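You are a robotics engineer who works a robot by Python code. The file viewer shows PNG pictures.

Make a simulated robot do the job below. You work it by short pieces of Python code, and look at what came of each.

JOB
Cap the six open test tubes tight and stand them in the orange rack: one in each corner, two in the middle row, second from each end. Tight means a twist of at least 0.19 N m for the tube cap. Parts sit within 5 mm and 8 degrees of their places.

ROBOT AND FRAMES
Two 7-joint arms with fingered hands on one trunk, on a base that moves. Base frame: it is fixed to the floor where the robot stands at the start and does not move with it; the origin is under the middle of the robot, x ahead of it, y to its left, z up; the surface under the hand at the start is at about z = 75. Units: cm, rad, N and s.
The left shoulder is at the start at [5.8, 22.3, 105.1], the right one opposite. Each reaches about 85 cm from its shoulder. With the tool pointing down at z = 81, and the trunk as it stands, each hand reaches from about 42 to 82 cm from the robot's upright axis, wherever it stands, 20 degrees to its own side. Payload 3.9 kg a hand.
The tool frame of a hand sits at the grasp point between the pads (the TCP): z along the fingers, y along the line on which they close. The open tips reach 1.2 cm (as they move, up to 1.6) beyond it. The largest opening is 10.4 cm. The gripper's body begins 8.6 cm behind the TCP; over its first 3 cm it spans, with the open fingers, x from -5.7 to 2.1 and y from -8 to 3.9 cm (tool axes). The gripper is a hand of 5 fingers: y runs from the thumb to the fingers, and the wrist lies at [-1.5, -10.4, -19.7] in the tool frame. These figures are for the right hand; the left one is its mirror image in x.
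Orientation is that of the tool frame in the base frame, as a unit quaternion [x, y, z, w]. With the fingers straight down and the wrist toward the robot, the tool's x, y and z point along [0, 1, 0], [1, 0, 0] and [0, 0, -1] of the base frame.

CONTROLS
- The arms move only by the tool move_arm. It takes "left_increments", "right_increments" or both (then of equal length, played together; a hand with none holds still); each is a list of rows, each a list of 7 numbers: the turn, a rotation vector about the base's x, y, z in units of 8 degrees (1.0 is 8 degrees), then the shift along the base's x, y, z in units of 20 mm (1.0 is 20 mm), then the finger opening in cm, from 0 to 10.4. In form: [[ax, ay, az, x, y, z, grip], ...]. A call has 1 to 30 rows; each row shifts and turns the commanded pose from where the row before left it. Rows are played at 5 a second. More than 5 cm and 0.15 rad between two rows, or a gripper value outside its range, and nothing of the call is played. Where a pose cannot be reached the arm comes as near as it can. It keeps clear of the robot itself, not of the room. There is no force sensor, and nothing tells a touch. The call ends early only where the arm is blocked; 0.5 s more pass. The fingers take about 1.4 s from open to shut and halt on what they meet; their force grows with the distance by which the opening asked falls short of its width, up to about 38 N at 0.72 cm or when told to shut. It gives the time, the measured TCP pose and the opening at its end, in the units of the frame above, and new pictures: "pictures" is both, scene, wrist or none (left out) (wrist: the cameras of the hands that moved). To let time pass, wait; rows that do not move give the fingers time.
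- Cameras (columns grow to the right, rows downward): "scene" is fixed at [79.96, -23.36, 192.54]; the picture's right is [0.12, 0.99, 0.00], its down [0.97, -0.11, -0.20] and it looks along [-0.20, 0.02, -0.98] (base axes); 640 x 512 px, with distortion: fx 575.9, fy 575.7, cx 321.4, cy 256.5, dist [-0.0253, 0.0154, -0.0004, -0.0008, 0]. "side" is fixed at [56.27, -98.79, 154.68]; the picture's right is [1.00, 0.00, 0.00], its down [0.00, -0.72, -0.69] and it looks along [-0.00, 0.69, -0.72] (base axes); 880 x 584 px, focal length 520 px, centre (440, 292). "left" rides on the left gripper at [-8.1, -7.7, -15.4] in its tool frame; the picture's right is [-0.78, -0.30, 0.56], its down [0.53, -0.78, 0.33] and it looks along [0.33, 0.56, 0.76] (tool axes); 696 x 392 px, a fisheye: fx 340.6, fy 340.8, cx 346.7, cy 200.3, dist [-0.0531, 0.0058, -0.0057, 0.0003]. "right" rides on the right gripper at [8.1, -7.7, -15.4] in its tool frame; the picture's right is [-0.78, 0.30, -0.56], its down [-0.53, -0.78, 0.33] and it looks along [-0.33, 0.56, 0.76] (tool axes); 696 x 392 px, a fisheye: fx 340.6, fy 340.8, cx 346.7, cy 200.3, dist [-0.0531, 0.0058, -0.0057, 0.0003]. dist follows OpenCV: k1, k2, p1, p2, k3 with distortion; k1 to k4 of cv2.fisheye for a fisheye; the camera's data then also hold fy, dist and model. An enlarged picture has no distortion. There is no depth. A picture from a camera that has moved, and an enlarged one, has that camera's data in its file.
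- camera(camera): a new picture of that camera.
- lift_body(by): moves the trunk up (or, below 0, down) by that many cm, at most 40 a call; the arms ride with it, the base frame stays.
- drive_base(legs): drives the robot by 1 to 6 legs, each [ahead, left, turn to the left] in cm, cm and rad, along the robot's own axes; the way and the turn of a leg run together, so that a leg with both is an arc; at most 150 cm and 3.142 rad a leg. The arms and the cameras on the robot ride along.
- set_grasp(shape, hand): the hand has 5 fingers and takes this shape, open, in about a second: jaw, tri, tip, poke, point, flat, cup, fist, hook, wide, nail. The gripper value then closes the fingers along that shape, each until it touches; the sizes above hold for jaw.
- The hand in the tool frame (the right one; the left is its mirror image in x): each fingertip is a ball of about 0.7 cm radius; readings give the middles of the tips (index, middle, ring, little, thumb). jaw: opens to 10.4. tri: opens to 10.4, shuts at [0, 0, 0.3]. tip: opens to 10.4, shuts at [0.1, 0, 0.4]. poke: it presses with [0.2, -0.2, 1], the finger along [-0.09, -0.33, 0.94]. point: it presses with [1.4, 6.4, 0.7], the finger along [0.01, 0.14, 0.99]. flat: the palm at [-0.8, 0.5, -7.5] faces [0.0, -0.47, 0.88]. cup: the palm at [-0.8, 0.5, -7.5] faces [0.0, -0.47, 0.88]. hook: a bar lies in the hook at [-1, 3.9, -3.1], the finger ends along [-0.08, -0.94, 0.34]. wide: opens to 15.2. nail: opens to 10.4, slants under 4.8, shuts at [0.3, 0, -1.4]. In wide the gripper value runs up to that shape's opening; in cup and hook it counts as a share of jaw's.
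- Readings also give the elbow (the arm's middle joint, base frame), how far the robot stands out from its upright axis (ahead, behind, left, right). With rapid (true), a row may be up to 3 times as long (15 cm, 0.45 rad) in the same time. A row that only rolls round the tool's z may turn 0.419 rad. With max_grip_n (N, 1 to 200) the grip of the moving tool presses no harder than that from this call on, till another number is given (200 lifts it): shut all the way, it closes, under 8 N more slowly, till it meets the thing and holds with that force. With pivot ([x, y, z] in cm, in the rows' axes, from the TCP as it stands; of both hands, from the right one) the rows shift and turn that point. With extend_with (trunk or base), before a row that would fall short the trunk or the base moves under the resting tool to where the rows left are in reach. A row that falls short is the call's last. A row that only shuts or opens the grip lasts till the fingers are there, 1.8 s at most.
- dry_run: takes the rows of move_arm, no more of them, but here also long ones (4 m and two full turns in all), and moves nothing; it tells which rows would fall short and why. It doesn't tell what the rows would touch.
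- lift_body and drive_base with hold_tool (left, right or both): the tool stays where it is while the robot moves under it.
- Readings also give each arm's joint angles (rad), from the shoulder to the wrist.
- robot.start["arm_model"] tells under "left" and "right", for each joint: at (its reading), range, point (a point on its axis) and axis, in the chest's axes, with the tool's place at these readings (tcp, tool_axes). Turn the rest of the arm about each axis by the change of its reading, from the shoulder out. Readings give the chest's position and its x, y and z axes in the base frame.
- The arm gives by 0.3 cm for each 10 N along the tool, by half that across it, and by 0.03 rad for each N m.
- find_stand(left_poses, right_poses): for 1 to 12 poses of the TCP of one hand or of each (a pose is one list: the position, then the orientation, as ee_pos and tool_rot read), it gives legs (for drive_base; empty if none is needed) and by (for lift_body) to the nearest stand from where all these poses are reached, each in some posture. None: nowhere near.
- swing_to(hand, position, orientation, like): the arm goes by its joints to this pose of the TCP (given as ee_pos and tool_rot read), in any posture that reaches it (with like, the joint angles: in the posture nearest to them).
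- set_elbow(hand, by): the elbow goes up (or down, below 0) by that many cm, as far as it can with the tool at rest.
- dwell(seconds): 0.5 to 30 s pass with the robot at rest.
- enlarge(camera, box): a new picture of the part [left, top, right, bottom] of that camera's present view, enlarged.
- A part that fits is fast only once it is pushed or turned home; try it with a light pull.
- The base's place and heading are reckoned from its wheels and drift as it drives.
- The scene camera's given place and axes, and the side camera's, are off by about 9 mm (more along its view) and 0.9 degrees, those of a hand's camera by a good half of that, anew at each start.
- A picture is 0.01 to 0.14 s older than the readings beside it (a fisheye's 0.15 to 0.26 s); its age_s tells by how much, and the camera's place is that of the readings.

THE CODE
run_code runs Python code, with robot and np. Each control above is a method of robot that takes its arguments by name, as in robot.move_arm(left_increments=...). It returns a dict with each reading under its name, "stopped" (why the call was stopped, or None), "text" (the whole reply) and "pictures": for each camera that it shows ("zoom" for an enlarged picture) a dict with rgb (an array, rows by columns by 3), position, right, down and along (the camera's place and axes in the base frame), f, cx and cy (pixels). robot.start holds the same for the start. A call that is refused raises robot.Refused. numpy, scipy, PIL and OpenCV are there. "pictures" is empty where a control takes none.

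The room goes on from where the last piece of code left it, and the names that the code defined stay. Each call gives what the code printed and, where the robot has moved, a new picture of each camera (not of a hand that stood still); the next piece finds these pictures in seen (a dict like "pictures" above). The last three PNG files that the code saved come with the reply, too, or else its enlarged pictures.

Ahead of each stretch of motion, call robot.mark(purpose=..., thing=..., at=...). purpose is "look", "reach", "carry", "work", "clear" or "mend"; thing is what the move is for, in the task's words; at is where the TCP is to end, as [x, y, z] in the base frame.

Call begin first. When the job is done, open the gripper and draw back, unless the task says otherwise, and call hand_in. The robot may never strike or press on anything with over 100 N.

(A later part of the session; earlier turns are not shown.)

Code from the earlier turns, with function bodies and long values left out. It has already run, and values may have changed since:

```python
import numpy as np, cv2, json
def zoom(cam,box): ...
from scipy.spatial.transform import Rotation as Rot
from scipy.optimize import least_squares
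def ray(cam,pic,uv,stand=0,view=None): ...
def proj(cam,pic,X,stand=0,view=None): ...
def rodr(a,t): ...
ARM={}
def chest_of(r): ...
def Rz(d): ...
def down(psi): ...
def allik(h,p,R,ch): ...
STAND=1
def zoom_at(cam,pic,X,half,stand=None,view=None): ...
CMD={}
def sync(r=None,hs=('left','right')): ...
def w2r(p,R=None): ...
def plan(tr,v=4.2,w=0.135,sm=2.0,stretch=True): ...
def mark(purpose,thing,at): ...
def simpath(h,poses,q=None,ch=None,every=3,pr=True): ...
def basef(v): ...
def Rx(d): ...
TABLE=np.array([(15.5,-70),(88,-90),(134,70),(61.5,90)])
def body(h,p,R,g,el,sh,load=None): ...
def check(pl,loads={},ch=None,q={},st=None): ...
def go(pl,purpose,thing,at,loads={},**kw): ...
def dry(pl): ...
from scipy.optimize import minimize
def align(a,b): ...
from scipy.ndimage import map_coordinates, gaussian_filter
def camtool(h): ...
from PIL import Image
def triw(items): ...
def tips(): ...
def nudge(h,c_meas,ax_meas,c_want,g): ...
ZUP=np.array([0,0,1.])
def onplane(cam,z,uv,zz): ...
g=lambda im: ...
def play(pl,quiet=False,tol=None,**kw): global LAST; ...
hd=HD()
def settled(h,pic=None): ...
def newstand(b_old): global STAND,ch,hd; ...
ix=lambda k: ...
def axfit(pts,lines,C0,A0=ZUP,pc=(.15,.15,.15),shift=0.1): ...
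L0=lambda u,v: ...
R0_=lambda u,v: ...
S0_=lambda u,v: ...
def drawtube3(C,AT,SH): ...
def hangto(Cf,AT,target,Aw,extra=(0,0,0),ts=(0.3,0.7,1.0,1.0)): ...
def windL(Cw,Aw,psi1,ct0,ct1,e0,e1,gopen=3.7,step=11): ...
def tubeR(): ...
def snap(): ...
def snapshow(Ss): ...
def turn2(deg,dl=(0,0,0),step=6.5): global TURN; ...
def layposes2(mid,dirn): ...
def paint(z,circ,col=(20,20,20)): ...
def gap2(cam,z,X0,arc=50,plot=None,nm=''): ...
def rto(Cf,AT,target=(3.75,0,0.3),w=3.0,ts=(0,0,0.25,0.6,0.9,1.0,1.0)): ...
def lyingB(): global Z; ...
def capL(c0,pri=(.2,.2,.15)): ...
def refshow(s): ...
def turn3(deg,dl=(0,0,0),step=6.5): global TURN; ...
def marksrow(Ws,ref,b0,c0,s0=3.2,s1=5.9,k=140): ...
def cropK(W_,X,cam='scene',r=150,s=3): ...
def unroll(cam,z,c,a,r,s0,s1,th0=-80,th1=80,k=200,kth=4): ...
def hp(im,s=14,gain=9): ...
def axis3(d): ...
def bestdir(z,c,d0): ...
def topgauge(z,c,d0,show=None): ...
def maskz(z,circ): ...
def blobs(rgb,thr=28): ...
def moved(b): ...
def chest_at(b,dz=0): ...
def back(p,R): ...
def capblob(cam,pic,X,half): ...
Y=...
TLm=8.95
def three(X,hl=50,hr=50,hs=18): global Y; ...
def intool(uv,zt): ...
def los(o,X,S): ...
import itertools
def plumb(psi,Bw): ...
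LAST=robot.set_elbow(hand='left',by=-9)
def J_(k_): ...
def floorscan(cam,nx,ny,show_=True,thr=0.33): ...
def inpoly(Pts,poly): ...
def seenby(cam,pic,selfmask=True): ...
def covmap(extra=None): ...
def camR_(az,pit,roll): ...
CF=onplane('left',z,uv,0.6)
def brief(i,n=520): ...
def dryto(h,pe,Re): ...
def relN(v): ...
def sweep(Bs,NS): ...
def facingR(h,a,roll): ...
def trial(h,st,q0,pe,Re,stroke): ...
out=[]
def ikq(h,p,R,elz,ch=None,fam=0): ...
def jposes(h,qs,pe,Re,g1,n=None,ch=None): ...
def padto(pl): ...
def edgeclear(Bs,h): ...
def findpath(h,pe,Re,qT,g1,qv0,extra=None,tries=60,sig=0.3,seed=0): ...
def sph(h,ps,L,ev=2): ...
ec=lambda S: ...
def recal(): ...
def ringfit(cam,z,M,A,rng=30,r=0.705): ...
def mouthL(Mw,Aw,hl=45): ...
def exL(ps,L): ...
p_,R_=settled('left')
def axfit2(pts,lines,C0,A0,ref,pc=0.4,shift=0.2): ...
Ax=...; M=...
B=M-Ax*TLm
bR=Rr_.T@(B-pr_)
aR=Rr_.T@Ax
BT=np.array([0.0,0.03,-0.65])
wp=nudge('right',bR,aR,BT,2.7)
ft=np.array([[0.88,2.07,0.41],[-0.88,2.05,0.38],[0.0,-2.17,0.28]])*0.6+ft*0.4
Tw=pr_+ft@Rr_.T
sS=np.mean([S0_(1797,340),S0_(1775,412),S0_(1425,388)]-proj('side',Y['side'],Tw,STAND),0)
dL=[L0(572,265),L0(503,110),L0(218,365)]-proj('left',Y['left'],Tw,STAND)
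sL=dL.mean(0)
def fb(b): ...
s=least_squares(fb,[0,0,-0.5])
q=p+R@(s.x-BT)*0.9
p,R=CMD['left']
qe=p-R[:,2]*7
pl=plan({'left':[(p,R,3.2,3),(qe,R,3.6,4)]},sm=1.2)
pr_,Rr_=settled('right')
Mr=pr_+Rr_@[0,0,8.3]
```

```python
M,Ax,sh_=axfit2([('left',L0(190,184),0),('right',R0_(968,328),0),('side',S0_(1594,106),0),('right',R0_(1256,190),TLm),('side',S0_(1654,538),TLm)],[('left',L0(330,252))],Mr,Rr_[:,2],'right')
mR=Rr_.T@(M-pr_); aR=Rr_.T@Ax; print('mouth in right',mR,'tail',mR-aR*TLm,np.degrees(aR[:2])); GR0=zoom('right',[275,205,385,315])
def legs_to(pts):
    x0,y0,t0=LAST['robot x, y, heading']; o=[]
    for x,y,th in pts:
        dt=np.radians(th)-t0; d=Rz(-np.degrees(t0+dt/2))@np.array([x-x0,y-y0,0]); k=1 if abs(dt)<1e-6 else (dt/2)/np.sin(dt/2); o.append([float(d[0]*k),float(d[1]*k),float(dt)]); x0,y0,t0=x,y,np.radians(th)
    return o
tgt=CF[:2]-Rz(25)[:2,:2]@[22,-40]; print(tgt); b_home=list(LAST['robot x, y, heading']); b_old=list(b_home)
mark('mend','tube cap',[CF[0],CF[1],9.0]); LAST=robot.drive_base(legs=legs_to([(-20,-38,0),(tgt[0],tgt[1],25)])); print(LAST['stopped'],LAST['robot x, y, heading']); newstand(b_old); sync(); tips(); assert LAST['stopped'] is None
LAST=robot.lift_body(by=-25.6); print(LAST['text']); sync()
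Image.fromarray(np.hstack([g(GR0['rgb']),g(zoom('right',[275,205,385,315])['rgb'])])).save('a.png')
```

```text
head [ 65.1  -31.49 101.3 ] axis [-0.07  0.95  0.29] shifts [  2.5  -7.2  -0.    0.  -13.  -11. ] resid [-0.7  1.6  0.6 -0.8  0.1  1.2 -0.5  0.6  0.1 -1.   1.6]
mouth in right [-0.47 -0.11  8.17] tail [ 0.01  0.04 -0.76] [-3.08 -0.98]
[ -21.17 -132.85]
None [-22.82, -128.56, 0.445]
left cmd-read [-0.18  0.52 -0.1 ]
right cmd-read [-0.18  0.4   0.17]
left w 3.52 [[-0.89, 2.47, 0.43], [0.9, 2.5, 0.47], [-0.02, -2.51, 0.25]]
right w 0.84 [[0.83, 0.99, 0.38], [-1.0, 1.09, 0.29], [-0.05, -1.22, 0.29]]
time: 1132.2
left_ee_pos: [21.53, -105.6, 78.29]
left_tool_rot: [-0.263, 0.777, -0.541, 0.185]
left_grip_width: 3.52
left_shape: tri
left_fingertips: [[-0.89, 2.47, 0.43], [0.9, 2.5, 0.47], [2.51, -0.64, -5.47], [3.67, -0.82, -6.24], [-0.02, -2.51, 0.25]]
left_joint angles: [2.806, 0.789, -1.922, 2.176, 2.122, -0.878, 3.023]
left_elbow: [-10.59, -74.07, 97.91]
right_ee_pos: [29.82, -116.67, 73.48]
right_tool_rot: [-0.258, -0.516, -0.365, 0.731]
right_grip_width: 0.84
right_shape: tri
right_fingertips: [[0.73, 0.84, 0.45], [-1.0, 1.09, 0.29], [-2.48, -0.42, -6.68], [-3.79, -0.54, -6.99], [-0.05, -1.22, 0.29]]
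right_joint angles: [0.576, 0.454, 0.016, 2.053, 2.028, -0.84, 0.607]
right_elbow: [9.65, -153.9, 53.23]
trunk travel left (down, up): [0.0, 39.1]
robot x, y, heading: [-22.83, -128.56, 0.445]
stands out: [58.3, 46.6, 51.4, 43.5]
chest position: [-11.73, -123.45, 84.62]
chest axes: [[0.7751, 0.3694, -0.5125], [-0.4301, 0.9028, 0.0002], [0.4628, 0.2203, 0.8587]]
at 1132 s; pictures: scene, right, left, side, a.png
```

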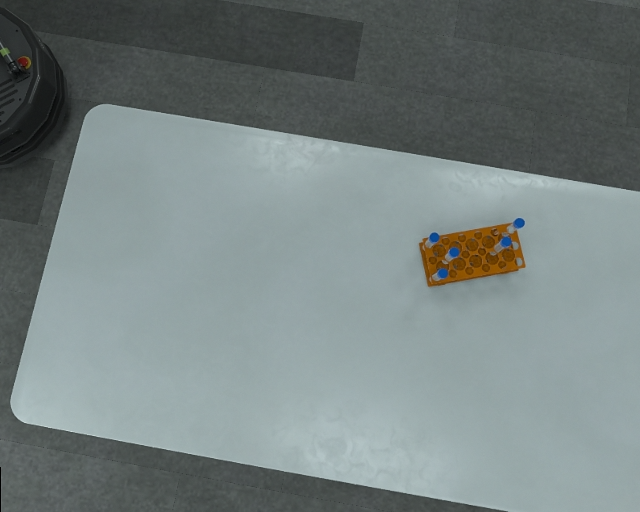

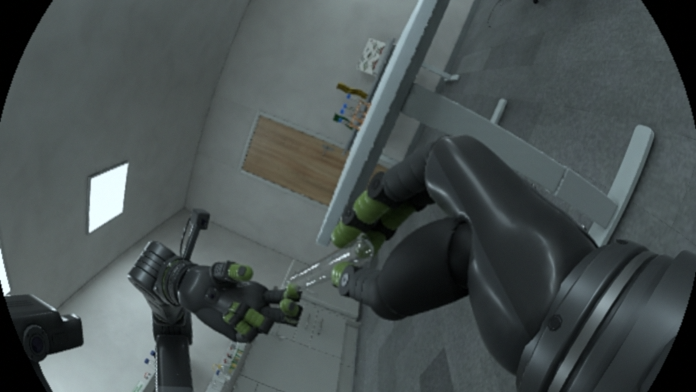

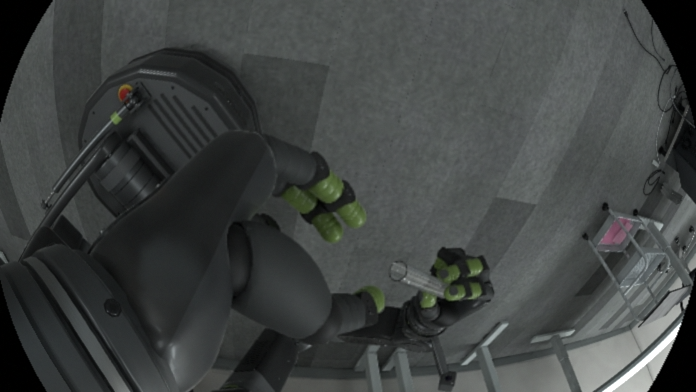

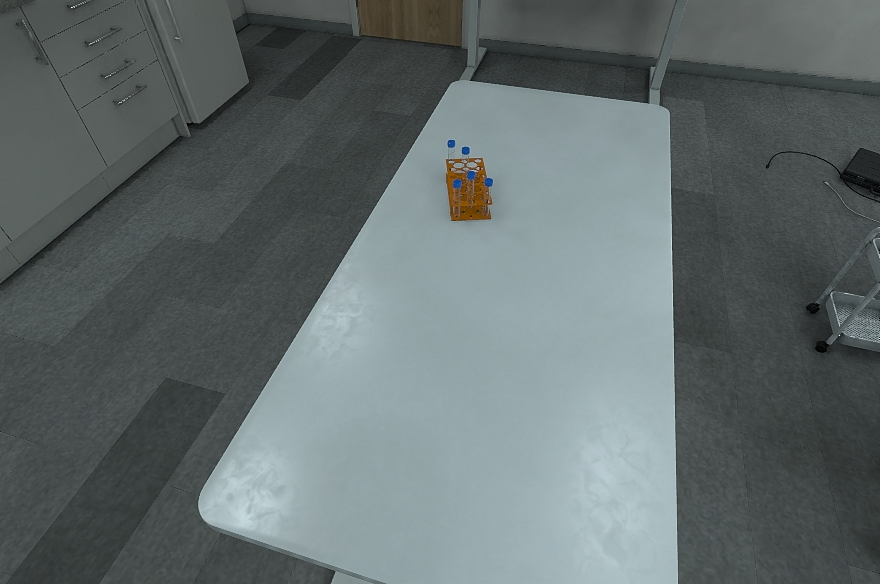

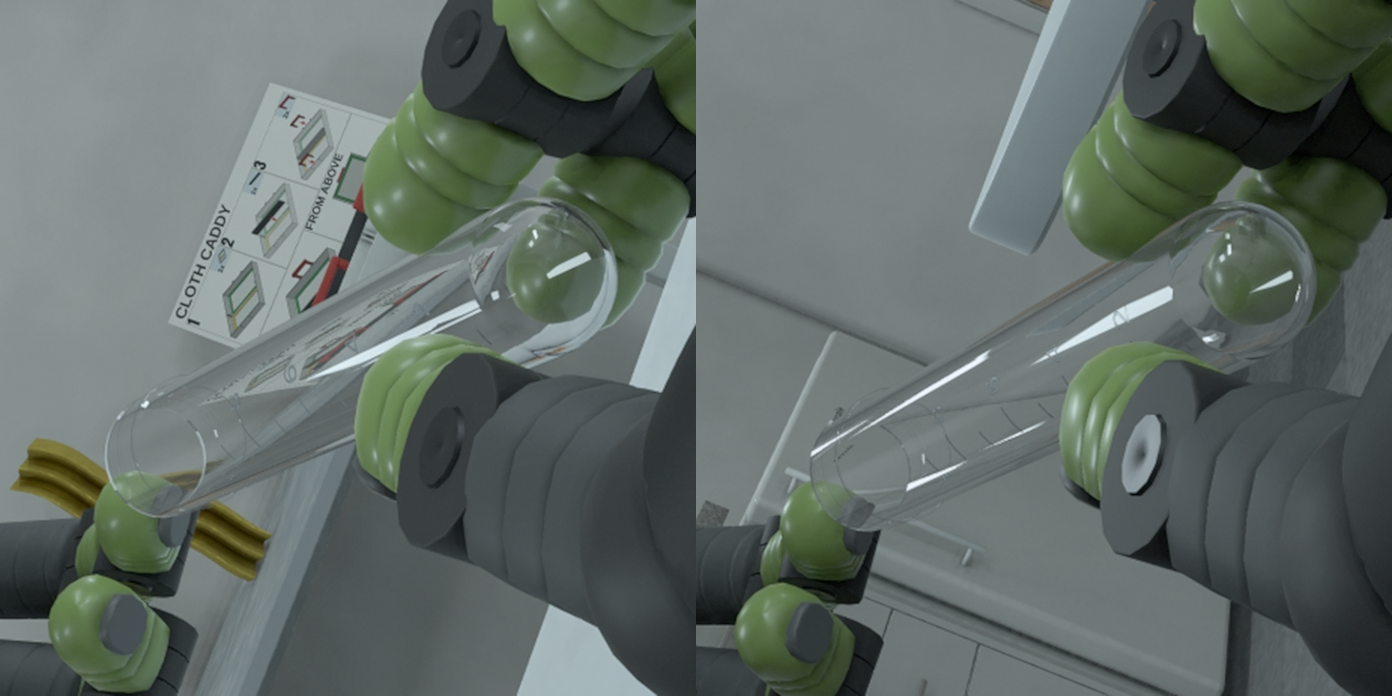

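```python
ch=chest_of(LAST); bxy=np.array(LAST['robot x, y, heading'][:2]); shs={h:ch[0]+ch[1]@ARM[h]['pt'][1] for h in ARM}; print(shs)
def baseclear(S): return (np.hypot(np.maximum(np.linalg.norm(S[:,:2]-bxy,axis=1)-27,0),np.maximum(S[:,2]-27,0))-S[:,3]).min()
def tabclear(S): return (np.hypot(np.maximum([-cv2.pointPolygonTest(TABLE.astype(np.float32),(float(a),float(b)),True) for a,b in S[:,:2]],0),np.maximum(np.abs(S[:,2]-72)-3,0))-S[:,3]).min()
def tubepose(Mw,psi):
    R0=down(psi); R1=align(R0@aR,-ZUP)@R0; return w2r(Mw)-R1@mR,R1
Cw=np.r_[CF[:2],0.0]; best=None
for ps0 in(45,30,15,0):
    pe,Re=tubepose(Cw+ZUP*0.5,hd+ps0); Q,mar,el=allik('right',pe,Re,ch)
    for fam in(0,1):
        rs=[]
        for k in range(0,len(el),2):
            if mar[0,fam,k]<0.15: continue
            st_=[(*tubepose(Cw+ZUP*0.5,hd+ps0-d_),0.0) for d_ in np.arange(0,201,10)]; L=simpath('right',st_,Q[0,fam,k],ch,pr=False); A=ARM['right']; n=0
            for l,p_ in zip(L,st_):
                if l[2]>0.005 or l[3]>0.35 or np.minimum(l[0]-A['lo'],A['hi']-l[0]).min()<0.15 or baseclear(np.vstack(body('right',*p_,l[1],shs['right'])))<2: break
                n+=1
            rs.append((n*10-10,round(float(np.abs(Q[0,fam,k][5])),2),k))
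        if rs: n,q6,k=max(rs); print('start',ps0,'fam',fam,'stroke',n,Q[0,fam,k],el[k].round(0))
pcL,RcL=camtool('left'); out=[]
for x,y,z,dps,tl in itertools.product((38,46),(-2,6),(24,32),(-150,-125,-100),(0,20)):
    Re=down(hd+dps)@Rx(-tl); pe=basef([x,y,z]); oc=pe+Re@pcL; v=(Re@RcL).T@(w2r(Cw)-oc); th=np.arctan2(np.hypot(v[0],v[1]),v[2]); uv=np.array([347,200])+340*th*(1-0.05*th*th)*v[:2]/np.hypot(v[0],v[1])
    o=allik('left',pe,Re,ch)
    if o is None or not(25<uv[1]<360 and 200<uv[0]<640 and(uv[0]>390 or uv[1]<115)): continue
    m=o[1][0,0].max(); d_=w2r(Cw)-oc; out.append((np.linalg.norm(d_),x,y,z,dps,tl,*uv,m,o[2][o[1][0,0].argmax()][2],o[0][0,0][o[1][0,0].argmax()][5],np.degrees(np.arcsin(-d_[2]/np.linalg.norm(d_))),np.degrees(np.arctan2(-d_[1],-d_[0]))-hd))
for o in sorted(out)[:12]: print(np.round(o,1))
```

```text
{'left': array([ -18.39, -101.76,   82.67]), 'right': array([   0.82, -142.03,   82.7 ])}
Traceback (most recent call last):
  File "code807", line 8, in <module>
    pe,Re=tubepose(Cw+ZUP*0.5,hd+ps0); Q,mar,el=allik('right',pe,Re,ch)
                                       ^^^^^^^^
TypeError: cannot unpack non-iterable NoneType object
at 1132 s; pictures: none, as the robot has not moved
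```

```python
for ps0 in(25,10,-5):
    pe,Re=tubepose(Cw+ZUP*0.5,hd+ps0); o=allik('right',pe,Re,ch)
    if o is None: print(ps0,'none'); continue
    Q,mar,el=o
    for fam in(0,1):
        rs=[]
        for k in range(0,len(el),2):
            if mar[0,fam,k]<0.15: continue
            st_=[(*tubepose(Cw+ZUP*0.5,hd+ps0-d_),0.0) for d_ in np.arange(0,201,10)]; L=simpath('right',st_,Q[0,fam,k],ch,pr=False); A=ARM['right']; n=0
            for l,p_ in zip(L,st_):
                if l[2]>0.005 or l[3]>0.35 or np.minimum(l[0]-A['lo'],A['hi']-l[0]).min()<0.15 or baseclear(np.vstack(body('right',*p_,l[1],shs['right'])))<2: break
                n+=1
            rs.append((n*10-10,round(float(min([9]+[abs(l[0][5]) for l in L[:n]])),2),k,L[max(n-1,0)][0]))
        for n,q6,k,qe in sorted(rs,key=lambda r_:(r_[0],r_[1]))[-2:]: print('start',ps0,'fam',fam,'stroke',n,'min q6',q6,Q[0,fam,k],el[k].round(0),'->',qe)
pcL,RcL=camtool('left'); out=[]
for x,y,z,dps,tl in itertools.product((38,46),(-2,6),(24,32),(-150,-125,-100),(0,20)):
    Re=down(hd+dps)@Rx(-tl); pe=basef([x,y,z]); oc=pe+Re@pcL; v=(Re@RcL).T@(w2r(Cw)-oc); th=np.arctan2(np.hypot(v[0],v[1]),v[2]); uv=np.array([347,200])+340*th*(1-0.05*th*th)*v[:2]/np.hypot(v[0],v[1])
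    o=allik('left',pe,Re,ch)
    if o is None or not(25<uv[1]<360 and 200<uv[0]<640 and(uv[0]>390 or uv[1]<115)): continue
    m=o[1][0,0].max(); d_=w2r(Cw)-oc; out.append((np.linalg.norm(d_),x,y,z,dps,tl,*uv,m,o[2][o[1][0,0].argmax()][2],o[0][0,0][o[1][0,0].argmax()][5],np.degrees(np.arcsin(-d_[2]/np.linalg.norm(d_))),np.degrees(np.arctan2(-d_[1],-d_[0]))-hd))
for o in sorted(out)[:14]: print(np.round(o,1))
```

```text
start 25 fam 0 stroke 200 min q6 0.02 [ 0.48  0.24  1.61  0.51  0.64 -1.23 -2.4 ] [   3. -152.   51.] -> [ 1.04  0.02  2.18  0.78  1.37  0.8  -0.86]
start 25 fam 0 stroke 200 min q6 0.05 [ 0.23  0.38  0.5   0.51  1.77 -0.95 -2.28] [  -0. -157.   54.] -> [ 0.62  0.    1.03  0.78  2.42  1.23 -0.69]
start 25 fam 1 stroke 200 min q6 0.02 [ 0.48  0.24  1.61  0.51 -2.5   1.23  0.74] [   3. -152.   51.] -> [ 1.04  0.02  2.18  0.78 -1.77 -0.8   2.28]
start 25 fam 1 stroke 200 min q6 0.04 [ 0.23  0.38  0.5   0.51 -1.37  0.95  0.86] [  -0. -157.   54.] -> [ 0.62  0.    1.03  0.78 -0.73 -1.23  2.45]
start 10 fam 0 stroke 200 min q6 0.12 [ 0.17  0.27  0.66  0.65  1.71 -0.84 -2.11] [  -4. -155.   53.] -> [ 0.67  0.09  1.07  0.66  2.52  1.3  -0.53]
start 10 fam 0 stroke 200 min q6 0.14 [ 0.51  0.14  1.77  0.65  0.64 -1.2  -2.28] [   3. -149.   51.] -> [ 1.02  0.11  2.19  0.66  1.45  0.95 -0.7 ]
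start 10 fam 1 stroke 200 min q6 0.12 [ 0.17  0.27  0.66  0.65 -1.43  0.84  1.03] [  -4. -155.   53.] -> [ 0.67  0.09  1.07  0.66 -0.62 -1.3   2.61]
start 10 fam 1 stroke 200 min q6 0.14 [ 0.51  0.14  1.77  0.65 -2.5   1.2   0.86] [   3. -149.   51.] -> [ 1.02  0.11  2.19  0.66 -1.69 -0.95  2.44]
start -5 fam 0 stroke 200 min q6 0.03 [ 0.07  0.25  0.48  0.77  2.03 -0.6  -2.  ] [  -7. -156.   54.] -> [ 0.79  0.16  1.44  0.51  2.31  1.27 -0.45]
start -5 fam 0 stroke 200 min q6 0.05 [ 0.11  0.2   0.64  0.77  1.83 -0.66 -1.96] [  -7. -154.   53.] -> [ 0.73  0.18  1.21  0.51  2.54  1.31 -0.4 ]
start -5 fam 1 stroke 200 min q6 0.03 [ 0.07  0.25  0.48  0.77 -1.11  0.6   1.14] [  -7. -156.   54.] -> [ 0.79  0.16  1.44  0.51 -0.83 -1.27  2.69]
start -5 fam 1 stroke 200 min q6 0.05 [ 0.11  0.2   0.64  0.77 -1.31  0.66  1.18] [  -7. -154.   53.] -> [ 0.73  0.18  1.21  0.51 -0.61 -1.31  2.74]
[  65.8   38.    -2.    24.  -100.     0.   387.    47.2    0.8   56.7   -0.7   36.7   78.1]
[  67.7   38.    -2.    24.  -100.    20.   442.3  119.4    0.9   55.5   -0.6   31.9   78.3]
[  68.1   38.    -2.    24.  -125.     0.   308.1  109.8    0.7   57.9   -0.8   35.3   74.1]
[  69.6   46.    -2.    24.  -100.    20.   470.7   94.8    0.7   56.4   -0.8   31.    70.7]
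[  70.3   46.    -2.    24.  -125.     0.   327.1   77.2    0.6   59.2   -0.9   34.    66.5]
[  70.9   38.    -2.    32.  -100.     0.   406.    71.7    0.7   52.    -1.2   41.9   78.1]
[  72.2   38.     6.    24.  -100.     0.   366.9   34.5    0.9   54.6   -0.9   33.    79.7]
[  72.3   38.    -2.    32.  -100.    20.   460.5  146.3    0.8   53.2   -0.9   37.3   78.3]
[  72.5   46.    -2.    32.  -100.     0.   432.7   47.3    0.8   61.6   -0.8   40.8   69.9]
[  74.    46.    -2.    32.  -100.    20.   487.   122.8    0.9   59.8   -0.7   36.3   70.7]
[  74.5   38.     6.    24.  -100.    20.   425.2  107.8    1.    55.4   -0.8   28.7   79.7]
[  74.5   38.     6.    24.  -125.     0.   285.9  105.4    0.9   59.1   -0.9   31.9   76.1]
[  75.1   46.    -2.    32.  -125.     0.   349.    97.6    0.7   62.    -1.    39.1   66.5]
[  76.2   46.     6.    24.  -100.    20.   451.5   85.5    0.9   55.8   -0.9   28.    73. ]
at 1132 s; pictures: none, as the robot has not moved
```

```python
PS0=hd+10; peR,ReR=tubepose(Cw+ZUP*8.5,PS0); Q,mar,el=allik('right',peR,ReR,ch); k=np.argmin(np.where(mar[0,0]>0.2,np.abs(Q[0,0,:,2]-0.75),9)); qTR=Q[0,0,k]
ReL=down(hd-105)@Rx(-20); peL=basef([42,-13,23]); Q,mar,el=allik('left',peL,ReL,ch); k=np.argmax(np.minimum(mar[0,0],0.6)+np.minimum(-Q[0,0,:,5],0.9)); qTL=Q[0,0,k]; print(qTR,qTL)
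exF=lambda h:(lambda ps,L:0.4*max(0,6-min(baseclear(S) for S in sph(h,ps,L,3)))+0.3*max(0,14-min(tabclear(S) for S in sph(h,ps,L,4)[:4])))
psR,LR=findpath('right',peR,ReR,qTR,0.0,(np.array(LAST['right_joint angles'])+qTR)/2,extra=exF('right'),tries=50,sig=0.2)
psL,LL=findpath('left',peL,ReL,qTL,3.6,(np.array(LAST['left_joint angles'])+qTL)/2,extra=exF('left'),tries=50,sig=0.2)
pl=padto({'right':psR,'left':[psL[0]]*4+psL}); LOADR={'right':((0,0,-0.7),tuple(mR))}; Bs=check(pl,loads=LOADR); d=dry(pl)
cl={h:(round(min(baseclear(np.vstack(b)) for b in Bs[h]),1),round(min(tabclear(np.vstack(b)) for b in Bs[h]),1),round(min((np.vstack(b)[:,2]-np.vstack(b)[:,3]).min() for b in Bs[h]),1)) for h in Bs}; print('base, table, floor',cl)
dd=[(np.linalg.norm(np.vstack(l)[:,None,:3]-np.vstack(r_)[None,:,:3],axis=2)-np.vstack(l)[:,None,3]-np.vstack(r_)[None,:,3]).min() for l,r_ in zip(Bs['left'],Bs['right'])]
assert min(dd)>3.5 and all(c[0]>3 and c[1]>9 and c[2]>5 for c in cl.values()) and max(l[3] for l in LR[1:]+LL[1:])<0.33
go(pl,'mend','tube cap',peR); tips(); print(LAST['right_joint angles'],LAST['left_joint angles'],LAST['chest position'])
Y={k_:zoom_at(k_,robot.camera(camera=k_)['pictures'][k_],Cw+ZUP*4,hl) for k_,hl in(('left',55),('right',70))}; Image.fromarray(np.hstack([g(Y['left']['rgb']),g(Y['right']['rgb'])])).save('a.png')
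```

```text
[-0.06  0.16  0.73  1.22  1.48 -0.89 -1.68] [ 0.91  0.01 -0.97  0.9   1.51 -0.91 -1.71]
right cost 1.13 rows 21 via [ 0.18  0.48  0.72  1.68  1.83 -1.66 -0.52] end [-0.07  0.17  0.71  1.22  1.5  -0.87 -1.68] [ -11.73 -155.58   55.57]
left cost 4.77 rows 37 via [ 2.24  0.5  -1.61  1.18  2.64 -1.12  0.76] end [ 1.02  0.07 -1.25  0.9   1.78 -0.78 -1.72] [ -4.21 -94.74  53.91]
left: arm-table 99.0 hand-table -54.0 rack 79.2(row 23) joint margin -0.02(j7) maxdq 0.19 ikerr 0.000 end q [ 1.02  0.07 -1.25  0.9   1.78 -0.78 -1.72] elbow [ -4. -95.  54.]
right: arm-table 99.0 hand-table -67.5 rack 113.2(row 0) joint margin 0.46(j4) maxdq 0.14 ikerr 0.000 end q [-0.07  0.17  0.71  1.22  1.5  -0.87 -1.68] elbow [ -12. -156.   56.]
left-right clearance [ 4.7  5.8  8.  11.4 15.7 21.  26.6 32.5 33.6 33.6 33.6 33.6 33.6 33.6 33.6 33.6 33.6 33.6 33.6 33.6 33.6 33.6 33.6 33.6 33.6 33.6 33.6 33.6 33.6 33.6 33.6 33.6 33.6 33.6 33.6 33.6 33.6 33.6 32.8 31.5 30.5]
rows 40 | every row is in reach
base, table, floor {'left': (np.float64(10.7), np.float64(3.1), np.float64(21.1)), 'right': (np.float64(11.8), np.float64(35.5), np.float64(7.5))}
Traceback (most recent call last):
  File "code809", line 9, in <module>
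    assert min(dd)>3.5 and all(c[0]>3 and c[1]>9 and c[2]>5 for c in cl.values()) and max(l[3] for l in LR[1:]+LL[1:])<0.33
           ^^^^^^^^^^^^^^^^^^^^^^^^^^^^^^^^^^^^^^^^^^^^^^^^^^^^^^^^^^^^^^^^^^^^^^^^^^^^^^^^^^^^^^^^^^^^^^^^^^^^^^^^^^^^^^^^
AssertionError
at 1132 s; pictures: scene, side
```

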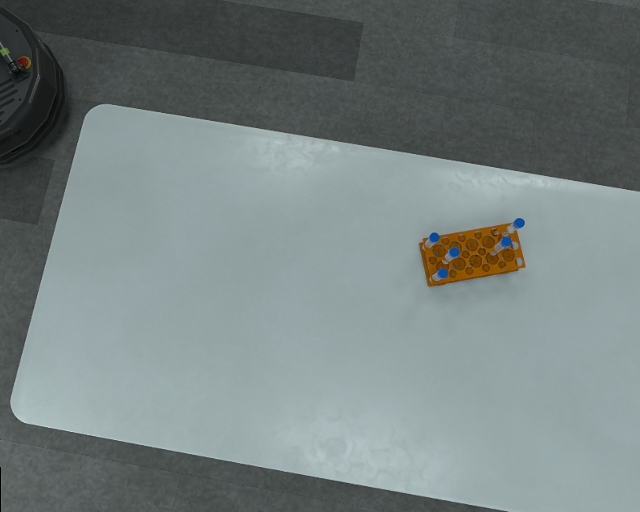

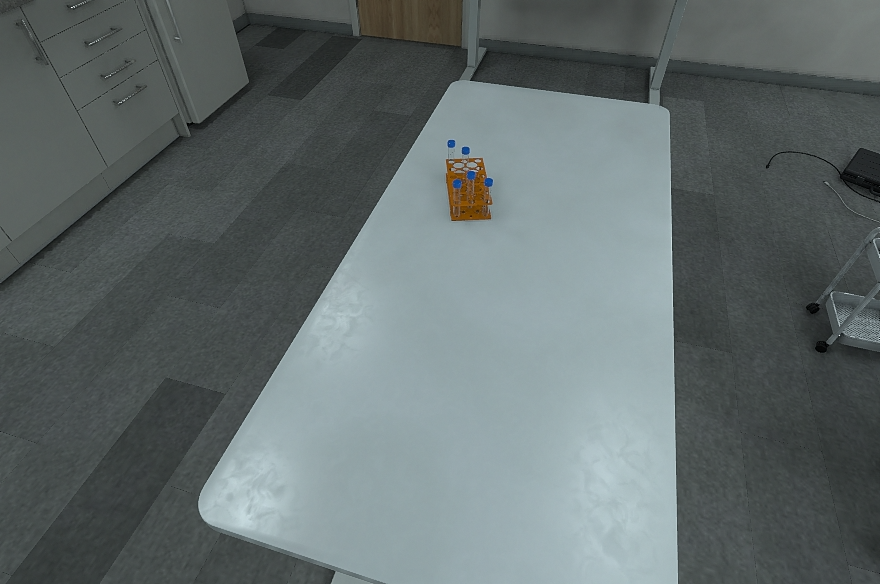

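```python
pl_,Rl_=CMD['left']; out=[]; A=ARM['left']
for x,y,z,yaw,roll,dn_ in itertools.product((38,45),(-16,-8),(27,35),(-25,0),(25,60),(10,35)):
    Re=Rz(yaw)@rodr(np.cross(ZUP,Rl_[:,2])/np.linalg.norm(np.cross(ZUP,Rl_[:,2])),np.radians(dn_))@Rl_@Rz(roll); pe=basef([x,y,z]); oc=pe+Re@pcL
    v=(Re@RcL).T@(w2r(Cw)+ZUP*2-oc); th=np.arctan2(np.hypot(v[0],v[1]),v[2]); uv=np.array([347,200])+340*th*(1-0.05*th*th)*v[:2]/np.hypot(v[0],v[1])
    if not(30<uv[1]<355 and 200<uv[0]<630 and(uv[0]>400 or uv[1]<110)): continue
    ps=plan({'left':[(basef([x-2,y-3,58]),Rot.from_rotvec(Rot.from_matrix(Re@Rl_.T).as_rotvec()*0.6).as_matrix()@Rl_,3.6,7),(pe,Re,3.6,9)]},sm=3)['left']; L=simpath('left',ps,pr=False); Q=np.array([l[0] for l in L]); SS_=sph('left',ps,L,2); d_=w2r(Cw)-oc
    r_=(np.linalg.norm(d_),x,y,z,yaw,roll,dn_,*uv,max(l[2] for l in L[2:]),np.minimum(Q-A['lo'],A['hi']-Q)[4:].min(),np.abs(np.diff(Q,axis=0))[1:].max(),Q[:,5].max(),min(map(tabclear,SS_)),min(map(baseclear,SS_)),np.degrees(np.arcsin(-d_[2]/np.linalg.norm(d_))),np.degrees(np.arctan2(-d_[1],-d_[0]))-hd)
    if r_[9]<0.01 and r_[10]>0.08 and r_[11]<0.3 and r_[13]>9 and r_[14]>4: out.append((r_,ps))
out.sort(key=lambda o:o[0][0]+0.5*o[0][15]+30*max(0,o[0][12]+0.2))
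for o in out[:6]: print(np.round(o[0],1))
psL=out[0][1]; pl=padto({'right':psR,'left':[psL[0]]*4+psL}); Bs=check(pl,loads=LOADR)
dd=[(np.linalg.norm(np.vstack(l)[:,None,:3]-np.vstack(r_)[None,:,:3],axis=2)-np.vstack(l)[:,None,3]-np.vstack(r_)[None,:,3]).min() for l,r_ in zip(Bs['left'],Bs['right'])]; assert min(dd)>3.5
go(pl,'mend','tube cap',peR); tips(); print(LAST['right_joint angles'],LAST['left_joint angles'],LAST['chest position'])
Y={k_:zoom_at(k_,robot.camera(camera=k_)['pictures'][k_],Cw+ZUP*4,hl) for k_,hl in(('left',55),('right',70))}; Image.fromarray(np.hstack([g(Y['left']['rgb']),g(Y['right']['rgb'])])).save('a.png')
```

```text
Traceback (most recent call last):
  File "code810", line 11, in <module>
    psL=out[0][1]; pl=padto({'right':psR,'left':[psL[0]]*4+psL}); Bs=check(pl,loads=LOADR)
        ~~~^^^
IndexError: list index out of range
at 1132 s; pictures: none, as the robot has not moved
```

```python
def leftcand(v):
    x,y,z=v[:3]*10+[42,-8,45]; Re=Rot.from_rotvec(v[3:6]).as_matrix()@Rl_; pe=basef([x,y,z]); oc=pe+Re@pcL; w=(Re@RcL).T@(w2r(Cw)+ZUP*2-oc); th=np.arctan2(np.hypot(w[0],w[1]),w[2]); uv=np.array([347,200])+340*th*(1-0.05*th*th)*w[:2]/np.hypot(w[0],w[1])
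    ps=plan({'left':[(pe,Re,3.6,14)]},sm=3)['left']; L=simpath('left',ps,pr=False); Q=np.array([l[0] for l in L]); SS_=sph('left',ps,L,3); d_=w2r(Cw)-oc; el_=np.degrees(np.arcsin(-d_[2]/np.linalg.norm(d_)))
    r_=dict(dist=np.linalg.norm(d_),u=uv[0],v=uv[1],err=max(l[2] for l in L[1:]),mg=np.minimum(Q-A['lo'],A['hi']-Q)[4:].min(),dq=np.abs(np.diff(Q,axis=0))[1:].max(),q6=Q[:,5].max(),tab=min(map(tabclear,SS_)),base=min(map(baseclear,SS_)),el=el_,az=np.degrees(np.arctan2(-d_[1],-d_[0]))-hd)
    c=0.02*r_['dist']+0.02*el_+0.02*max(0,420-uv[0])+0.02*max(0,uv[0]-600)+0.02*max(0,abs(uv[1]-200)-140)+100*r_['err']+8*max(0,0.15-r_['mg'])+8*max(0,r_['dq']-0.2)+3*max(0,r_['q6']+0.3)+0.5*max(0,12-r_['tab'])+0.5*max(0,6-r_['base'])+0.3*np.linalg.norm(v[3:6])
    return c,r_,ps,L
x0=np.r_[0,0,0,Rl_[:,2]*0.5]; s=minimize(lambda v:leftcand(v)[0],x0,method='Nelder-Mead',options=dict(maxfev=260,initial_simplex=np.vstack([x0,x0+np.diag([-.6,.6,.8,.3,.3,.3])]))); c_,r_,psL,LL=leftcand(s.x); print(s.x,c_,{k_:round(float(v),2) for k_,v in r_.items()},LL[-1][0])
assert r_['tab']>9 and r_['base']>4 and r_['err']<0.01 and r_['dq']<0.3 and r_['u']>390
pl=padto({'right':psR,'left':[psL[0]]*4+psL}); Bs=check(pl,loads=LOADR)
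dd=[(np.linalg.norm(np.vstack(l)[:,None,:3]-np.vstack(r_)[None,:,:3],axis=2)-np.vstack(l)[:,None,3]-np.vstack(r_)[None,:,3]).min() for l,r_ in zip(Bs['left'],Bs['right'])]; assert min(dd)>3.5
go(pl,'mend','tube cap',peR); tips(); print(LAST['right_joint angles'],LAST['left_joint angles'],LAST['chest position'])
Y={k_:zoom_at(k_,robot.camera(camera=k_)['pictures'][k_],Cw+ZUP*4,hl) for k_,hl in(('left',50),('right',70))}; Image.fromarray(np.hstack([g(Y['left']['rgb']),g(Y['right']['rgb'])])).save('a.png')
```

```text
[ 0.32  1.31  0.74  0.41  0.15 -1.07] 3.162207454177736 {'dist': 89.21, 'u': 597.24, 'v': 251.1, 'err': 0.0, 'mg': 0.15, 'dq': 0.13, 'q6': -0.87, 'tab': 12.01, 'base': 30.51, 'el': 49.41, 'az': 52.95} [ 2.24  0.5  -2.03  1.95  1.74 -1.16  2.06]
left: arm-table 99.0 hand-table -25.5 rack 87.0(row 21) joint margin -0.02(j7) maxdq 0.13 ikerr 0.000 end q [ 2.24  0.5  -2.03  1.95  1.74 -1.16  2.06] elbow [  2. -76.  86.]
right: arm-table 99.0 hand-table -67.5 rack 113.2(row 0) joint margin 0.46(j4) maxdq 0.14 ikerr 0.000 end q [-0.07  0.17  0.71  1.22  1.5  -0.87 -1.68] elbow [ -12. -156.   56.]
left-right clearance [ 4.7  5.8  8.  11.4 15.7 20.5 25.2 29.7 33.6 33.6 33.6 33.6 33.6 33.6 33.6 33.6 33.6 33.6 33.6 33.6 33.6 33.6]
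rows 21 | every row is in reach
right t=1137.4 pos [  15.24 -159.94   16.6 ] err [ 0.18 -0.06 -0.09] rot err [ 0. -0. -0.] grip 0.79
left t=1137.4 pos [  15.85 -104.49   52.3 ] err [ 0.02  0.02 -0.09] rot err [-0.01  0.01  0.  ] grip 3.52
left w 3.52 [[-0.89, 2.47, 0.43], [0.9, 2.5, 0.47], [-0.02, -2.51, 0.25]]
right w 0.79 [[0.89, 0.82, 0.29], [-1.0, 1.09, 0.29], [-0.05, -1.22, 0.29]]
[-0.072, 0.173, 0.705, 1.234, 1.492, -0.869, -1.665] [2.337, 0.457, -2.14, 1.944, 1.824, -1.068, 2.032] [-11.73, -123.43, 84.43]
at 1137 s; pictures: scene, right, left, side, a.png
```

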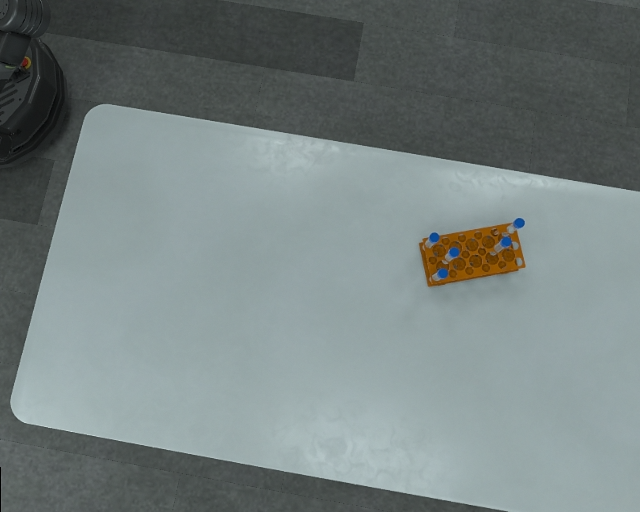

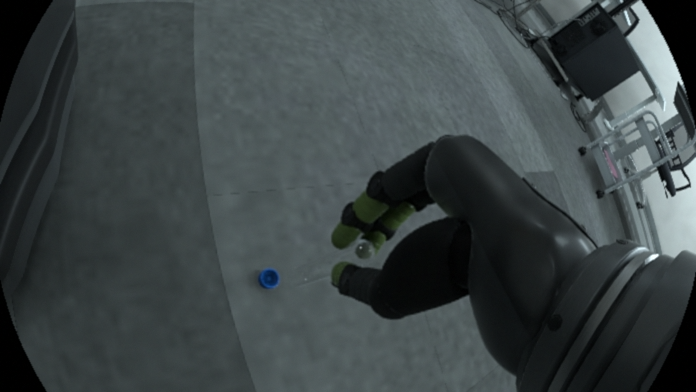

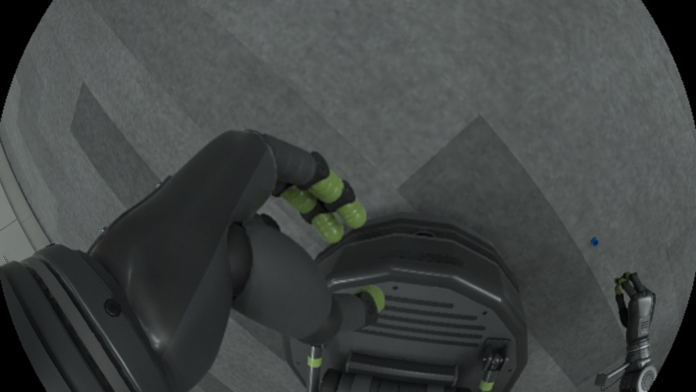

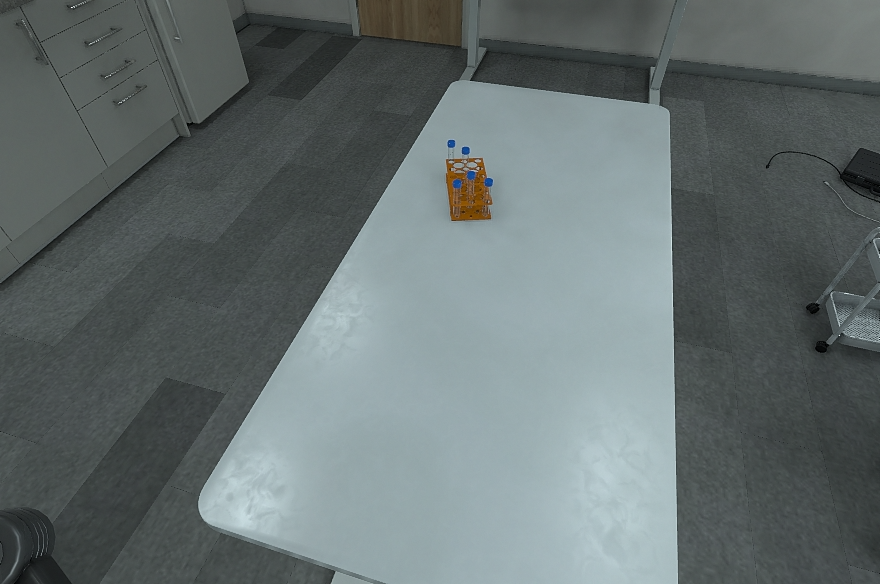

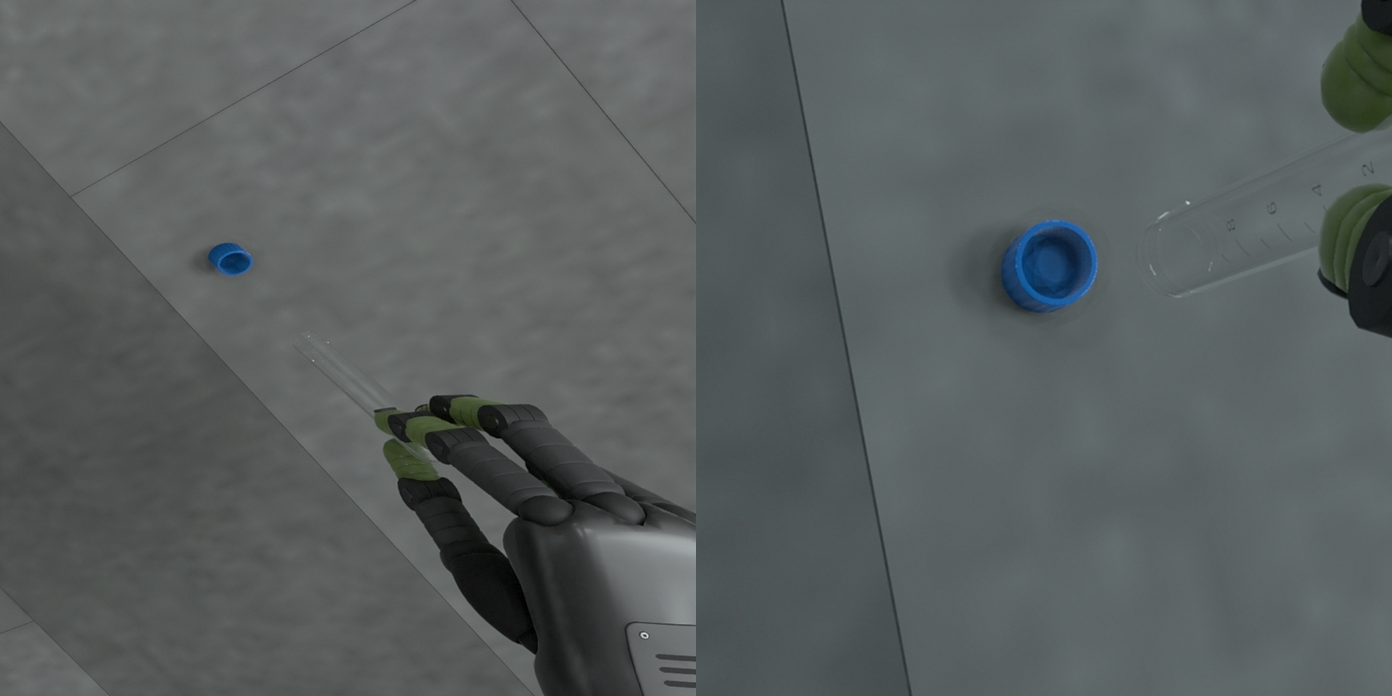

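```python
pr_,Rr_=settled('right'); Kr=onplane('right',Y['right'],(1056-696,262),1.115); Kt=triw([('right',Y['right'],(1056-696,262)),('left',Y['left'],(235,262))]); Mt=triw([('right',Y['right'],(1176-696,253)),('left',Y['left'],(304,343))])
o,d=ray('right',Y['right'],(1176-696,253),STAND); ot,dt_=Rr_.T@(o-pr_),Rr_.T@d; mR=ot+dt_*(8.17-ot[2])/dt_[2]; Mk=pr_+Rr_@mR; bR=np.array([0.03,0.0,-0.76]); aR=(mR-bR)/np.linalg.norm(mR-bR)
print('rim',Kr,'mouth',Mk,'mono diff',Mk-Kr,'stereo diff',Mt-Kt,'mouth in tool',mR,'lean',np.degrees((Rr_@aR)[:2]),'cap diameter',84/Y['right']['f']*np.linalg.norm(Kr-o))
def enh(im,s=14,k=4.0):
    a=im.astype(float); b=gaussian_filter(a,(s,s,0)); return np.clip(g(im).astype(float)*0.9+np.clip(gaussian_filter(a,(0.7,0.7,0))-b,-22,22)*k+10,0,255).astype(np.uint8)
def floorview(X,hl=13,hr=34):
    global Y
    Y={k_:zoom_at(k_,robot.camera(camera=k_)['pictures'][k_],X,h_) for k_,h_ in(('left',hl),('right',hr))}
    Y['grip']=zoom('right',[275,205,385,315]); Image.fromarray(np.hstack([enh(Y['left']['rgb']),enh(Y['right']['rgb'])])).save('a.png'); Image.fromarray(np.hstack([g(GR0['rgb']),enh(Y['grip']['rgb'],k=2)])).save('b.png')
def movemouth(dv,Q=np.eye(3),n=4,extra=0):
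    p,R=CMD['right']; m=p+R@mR; pl=plan({'right':[(m+dv+Q@(p-m),Q@R,0.0,n)]},sm=1.2); pl['right']+=[pl['right'][-1]]*extra; go(pl,'mend','tube cap',pl['right'][-1][0]); tips()
D=((Mk-Kr)+(Mt-Kt))/2; assert np.linalg.norm((Mk-Kr)-(Mt-Kt))<1.0
movemouth(-D+ZUP*0.8,align(Rr_@aR,-ZUP),n=6); floorview(Kr+ZUP*0.6)
```

```text
tri [  16.79 -158.66    0.87] resid [0.05, 0.05]
tri [  15.92 -159.55    8.22] resid [0.17, 0.17]
rim [  16.73 -158.68    1.11] mouth [  16.   -159.64    8.39] mono diff [-0.73 -0.96  7.27] stereo diff [-0.87 -0.89  7.35] mouth in tool [-0.37  0.07  8.17] lean [0.78 1.2 ] cap diameter 2.0349823800048243
rows 8 | every row is in reach
right t=1139.3 pos [  16.12 -158.8    10.08] err [ 0.15 -0.02 -0.1 ] rot err [ 0. -0. -0.] grip 0.79
left w 3.52 [[-0.89, 2.47, 0.43], [0.9, 2.5, 0.47], [-0.02, -2.51, 0.25]]
right w 0.79 [[0.89, 0.82, 0.29], [-1.0, 1.09, 0.29], [-0.05, -1.22, 0.29]]
at 1139 s; pictures: scene, right, side, a.png, b.png
```

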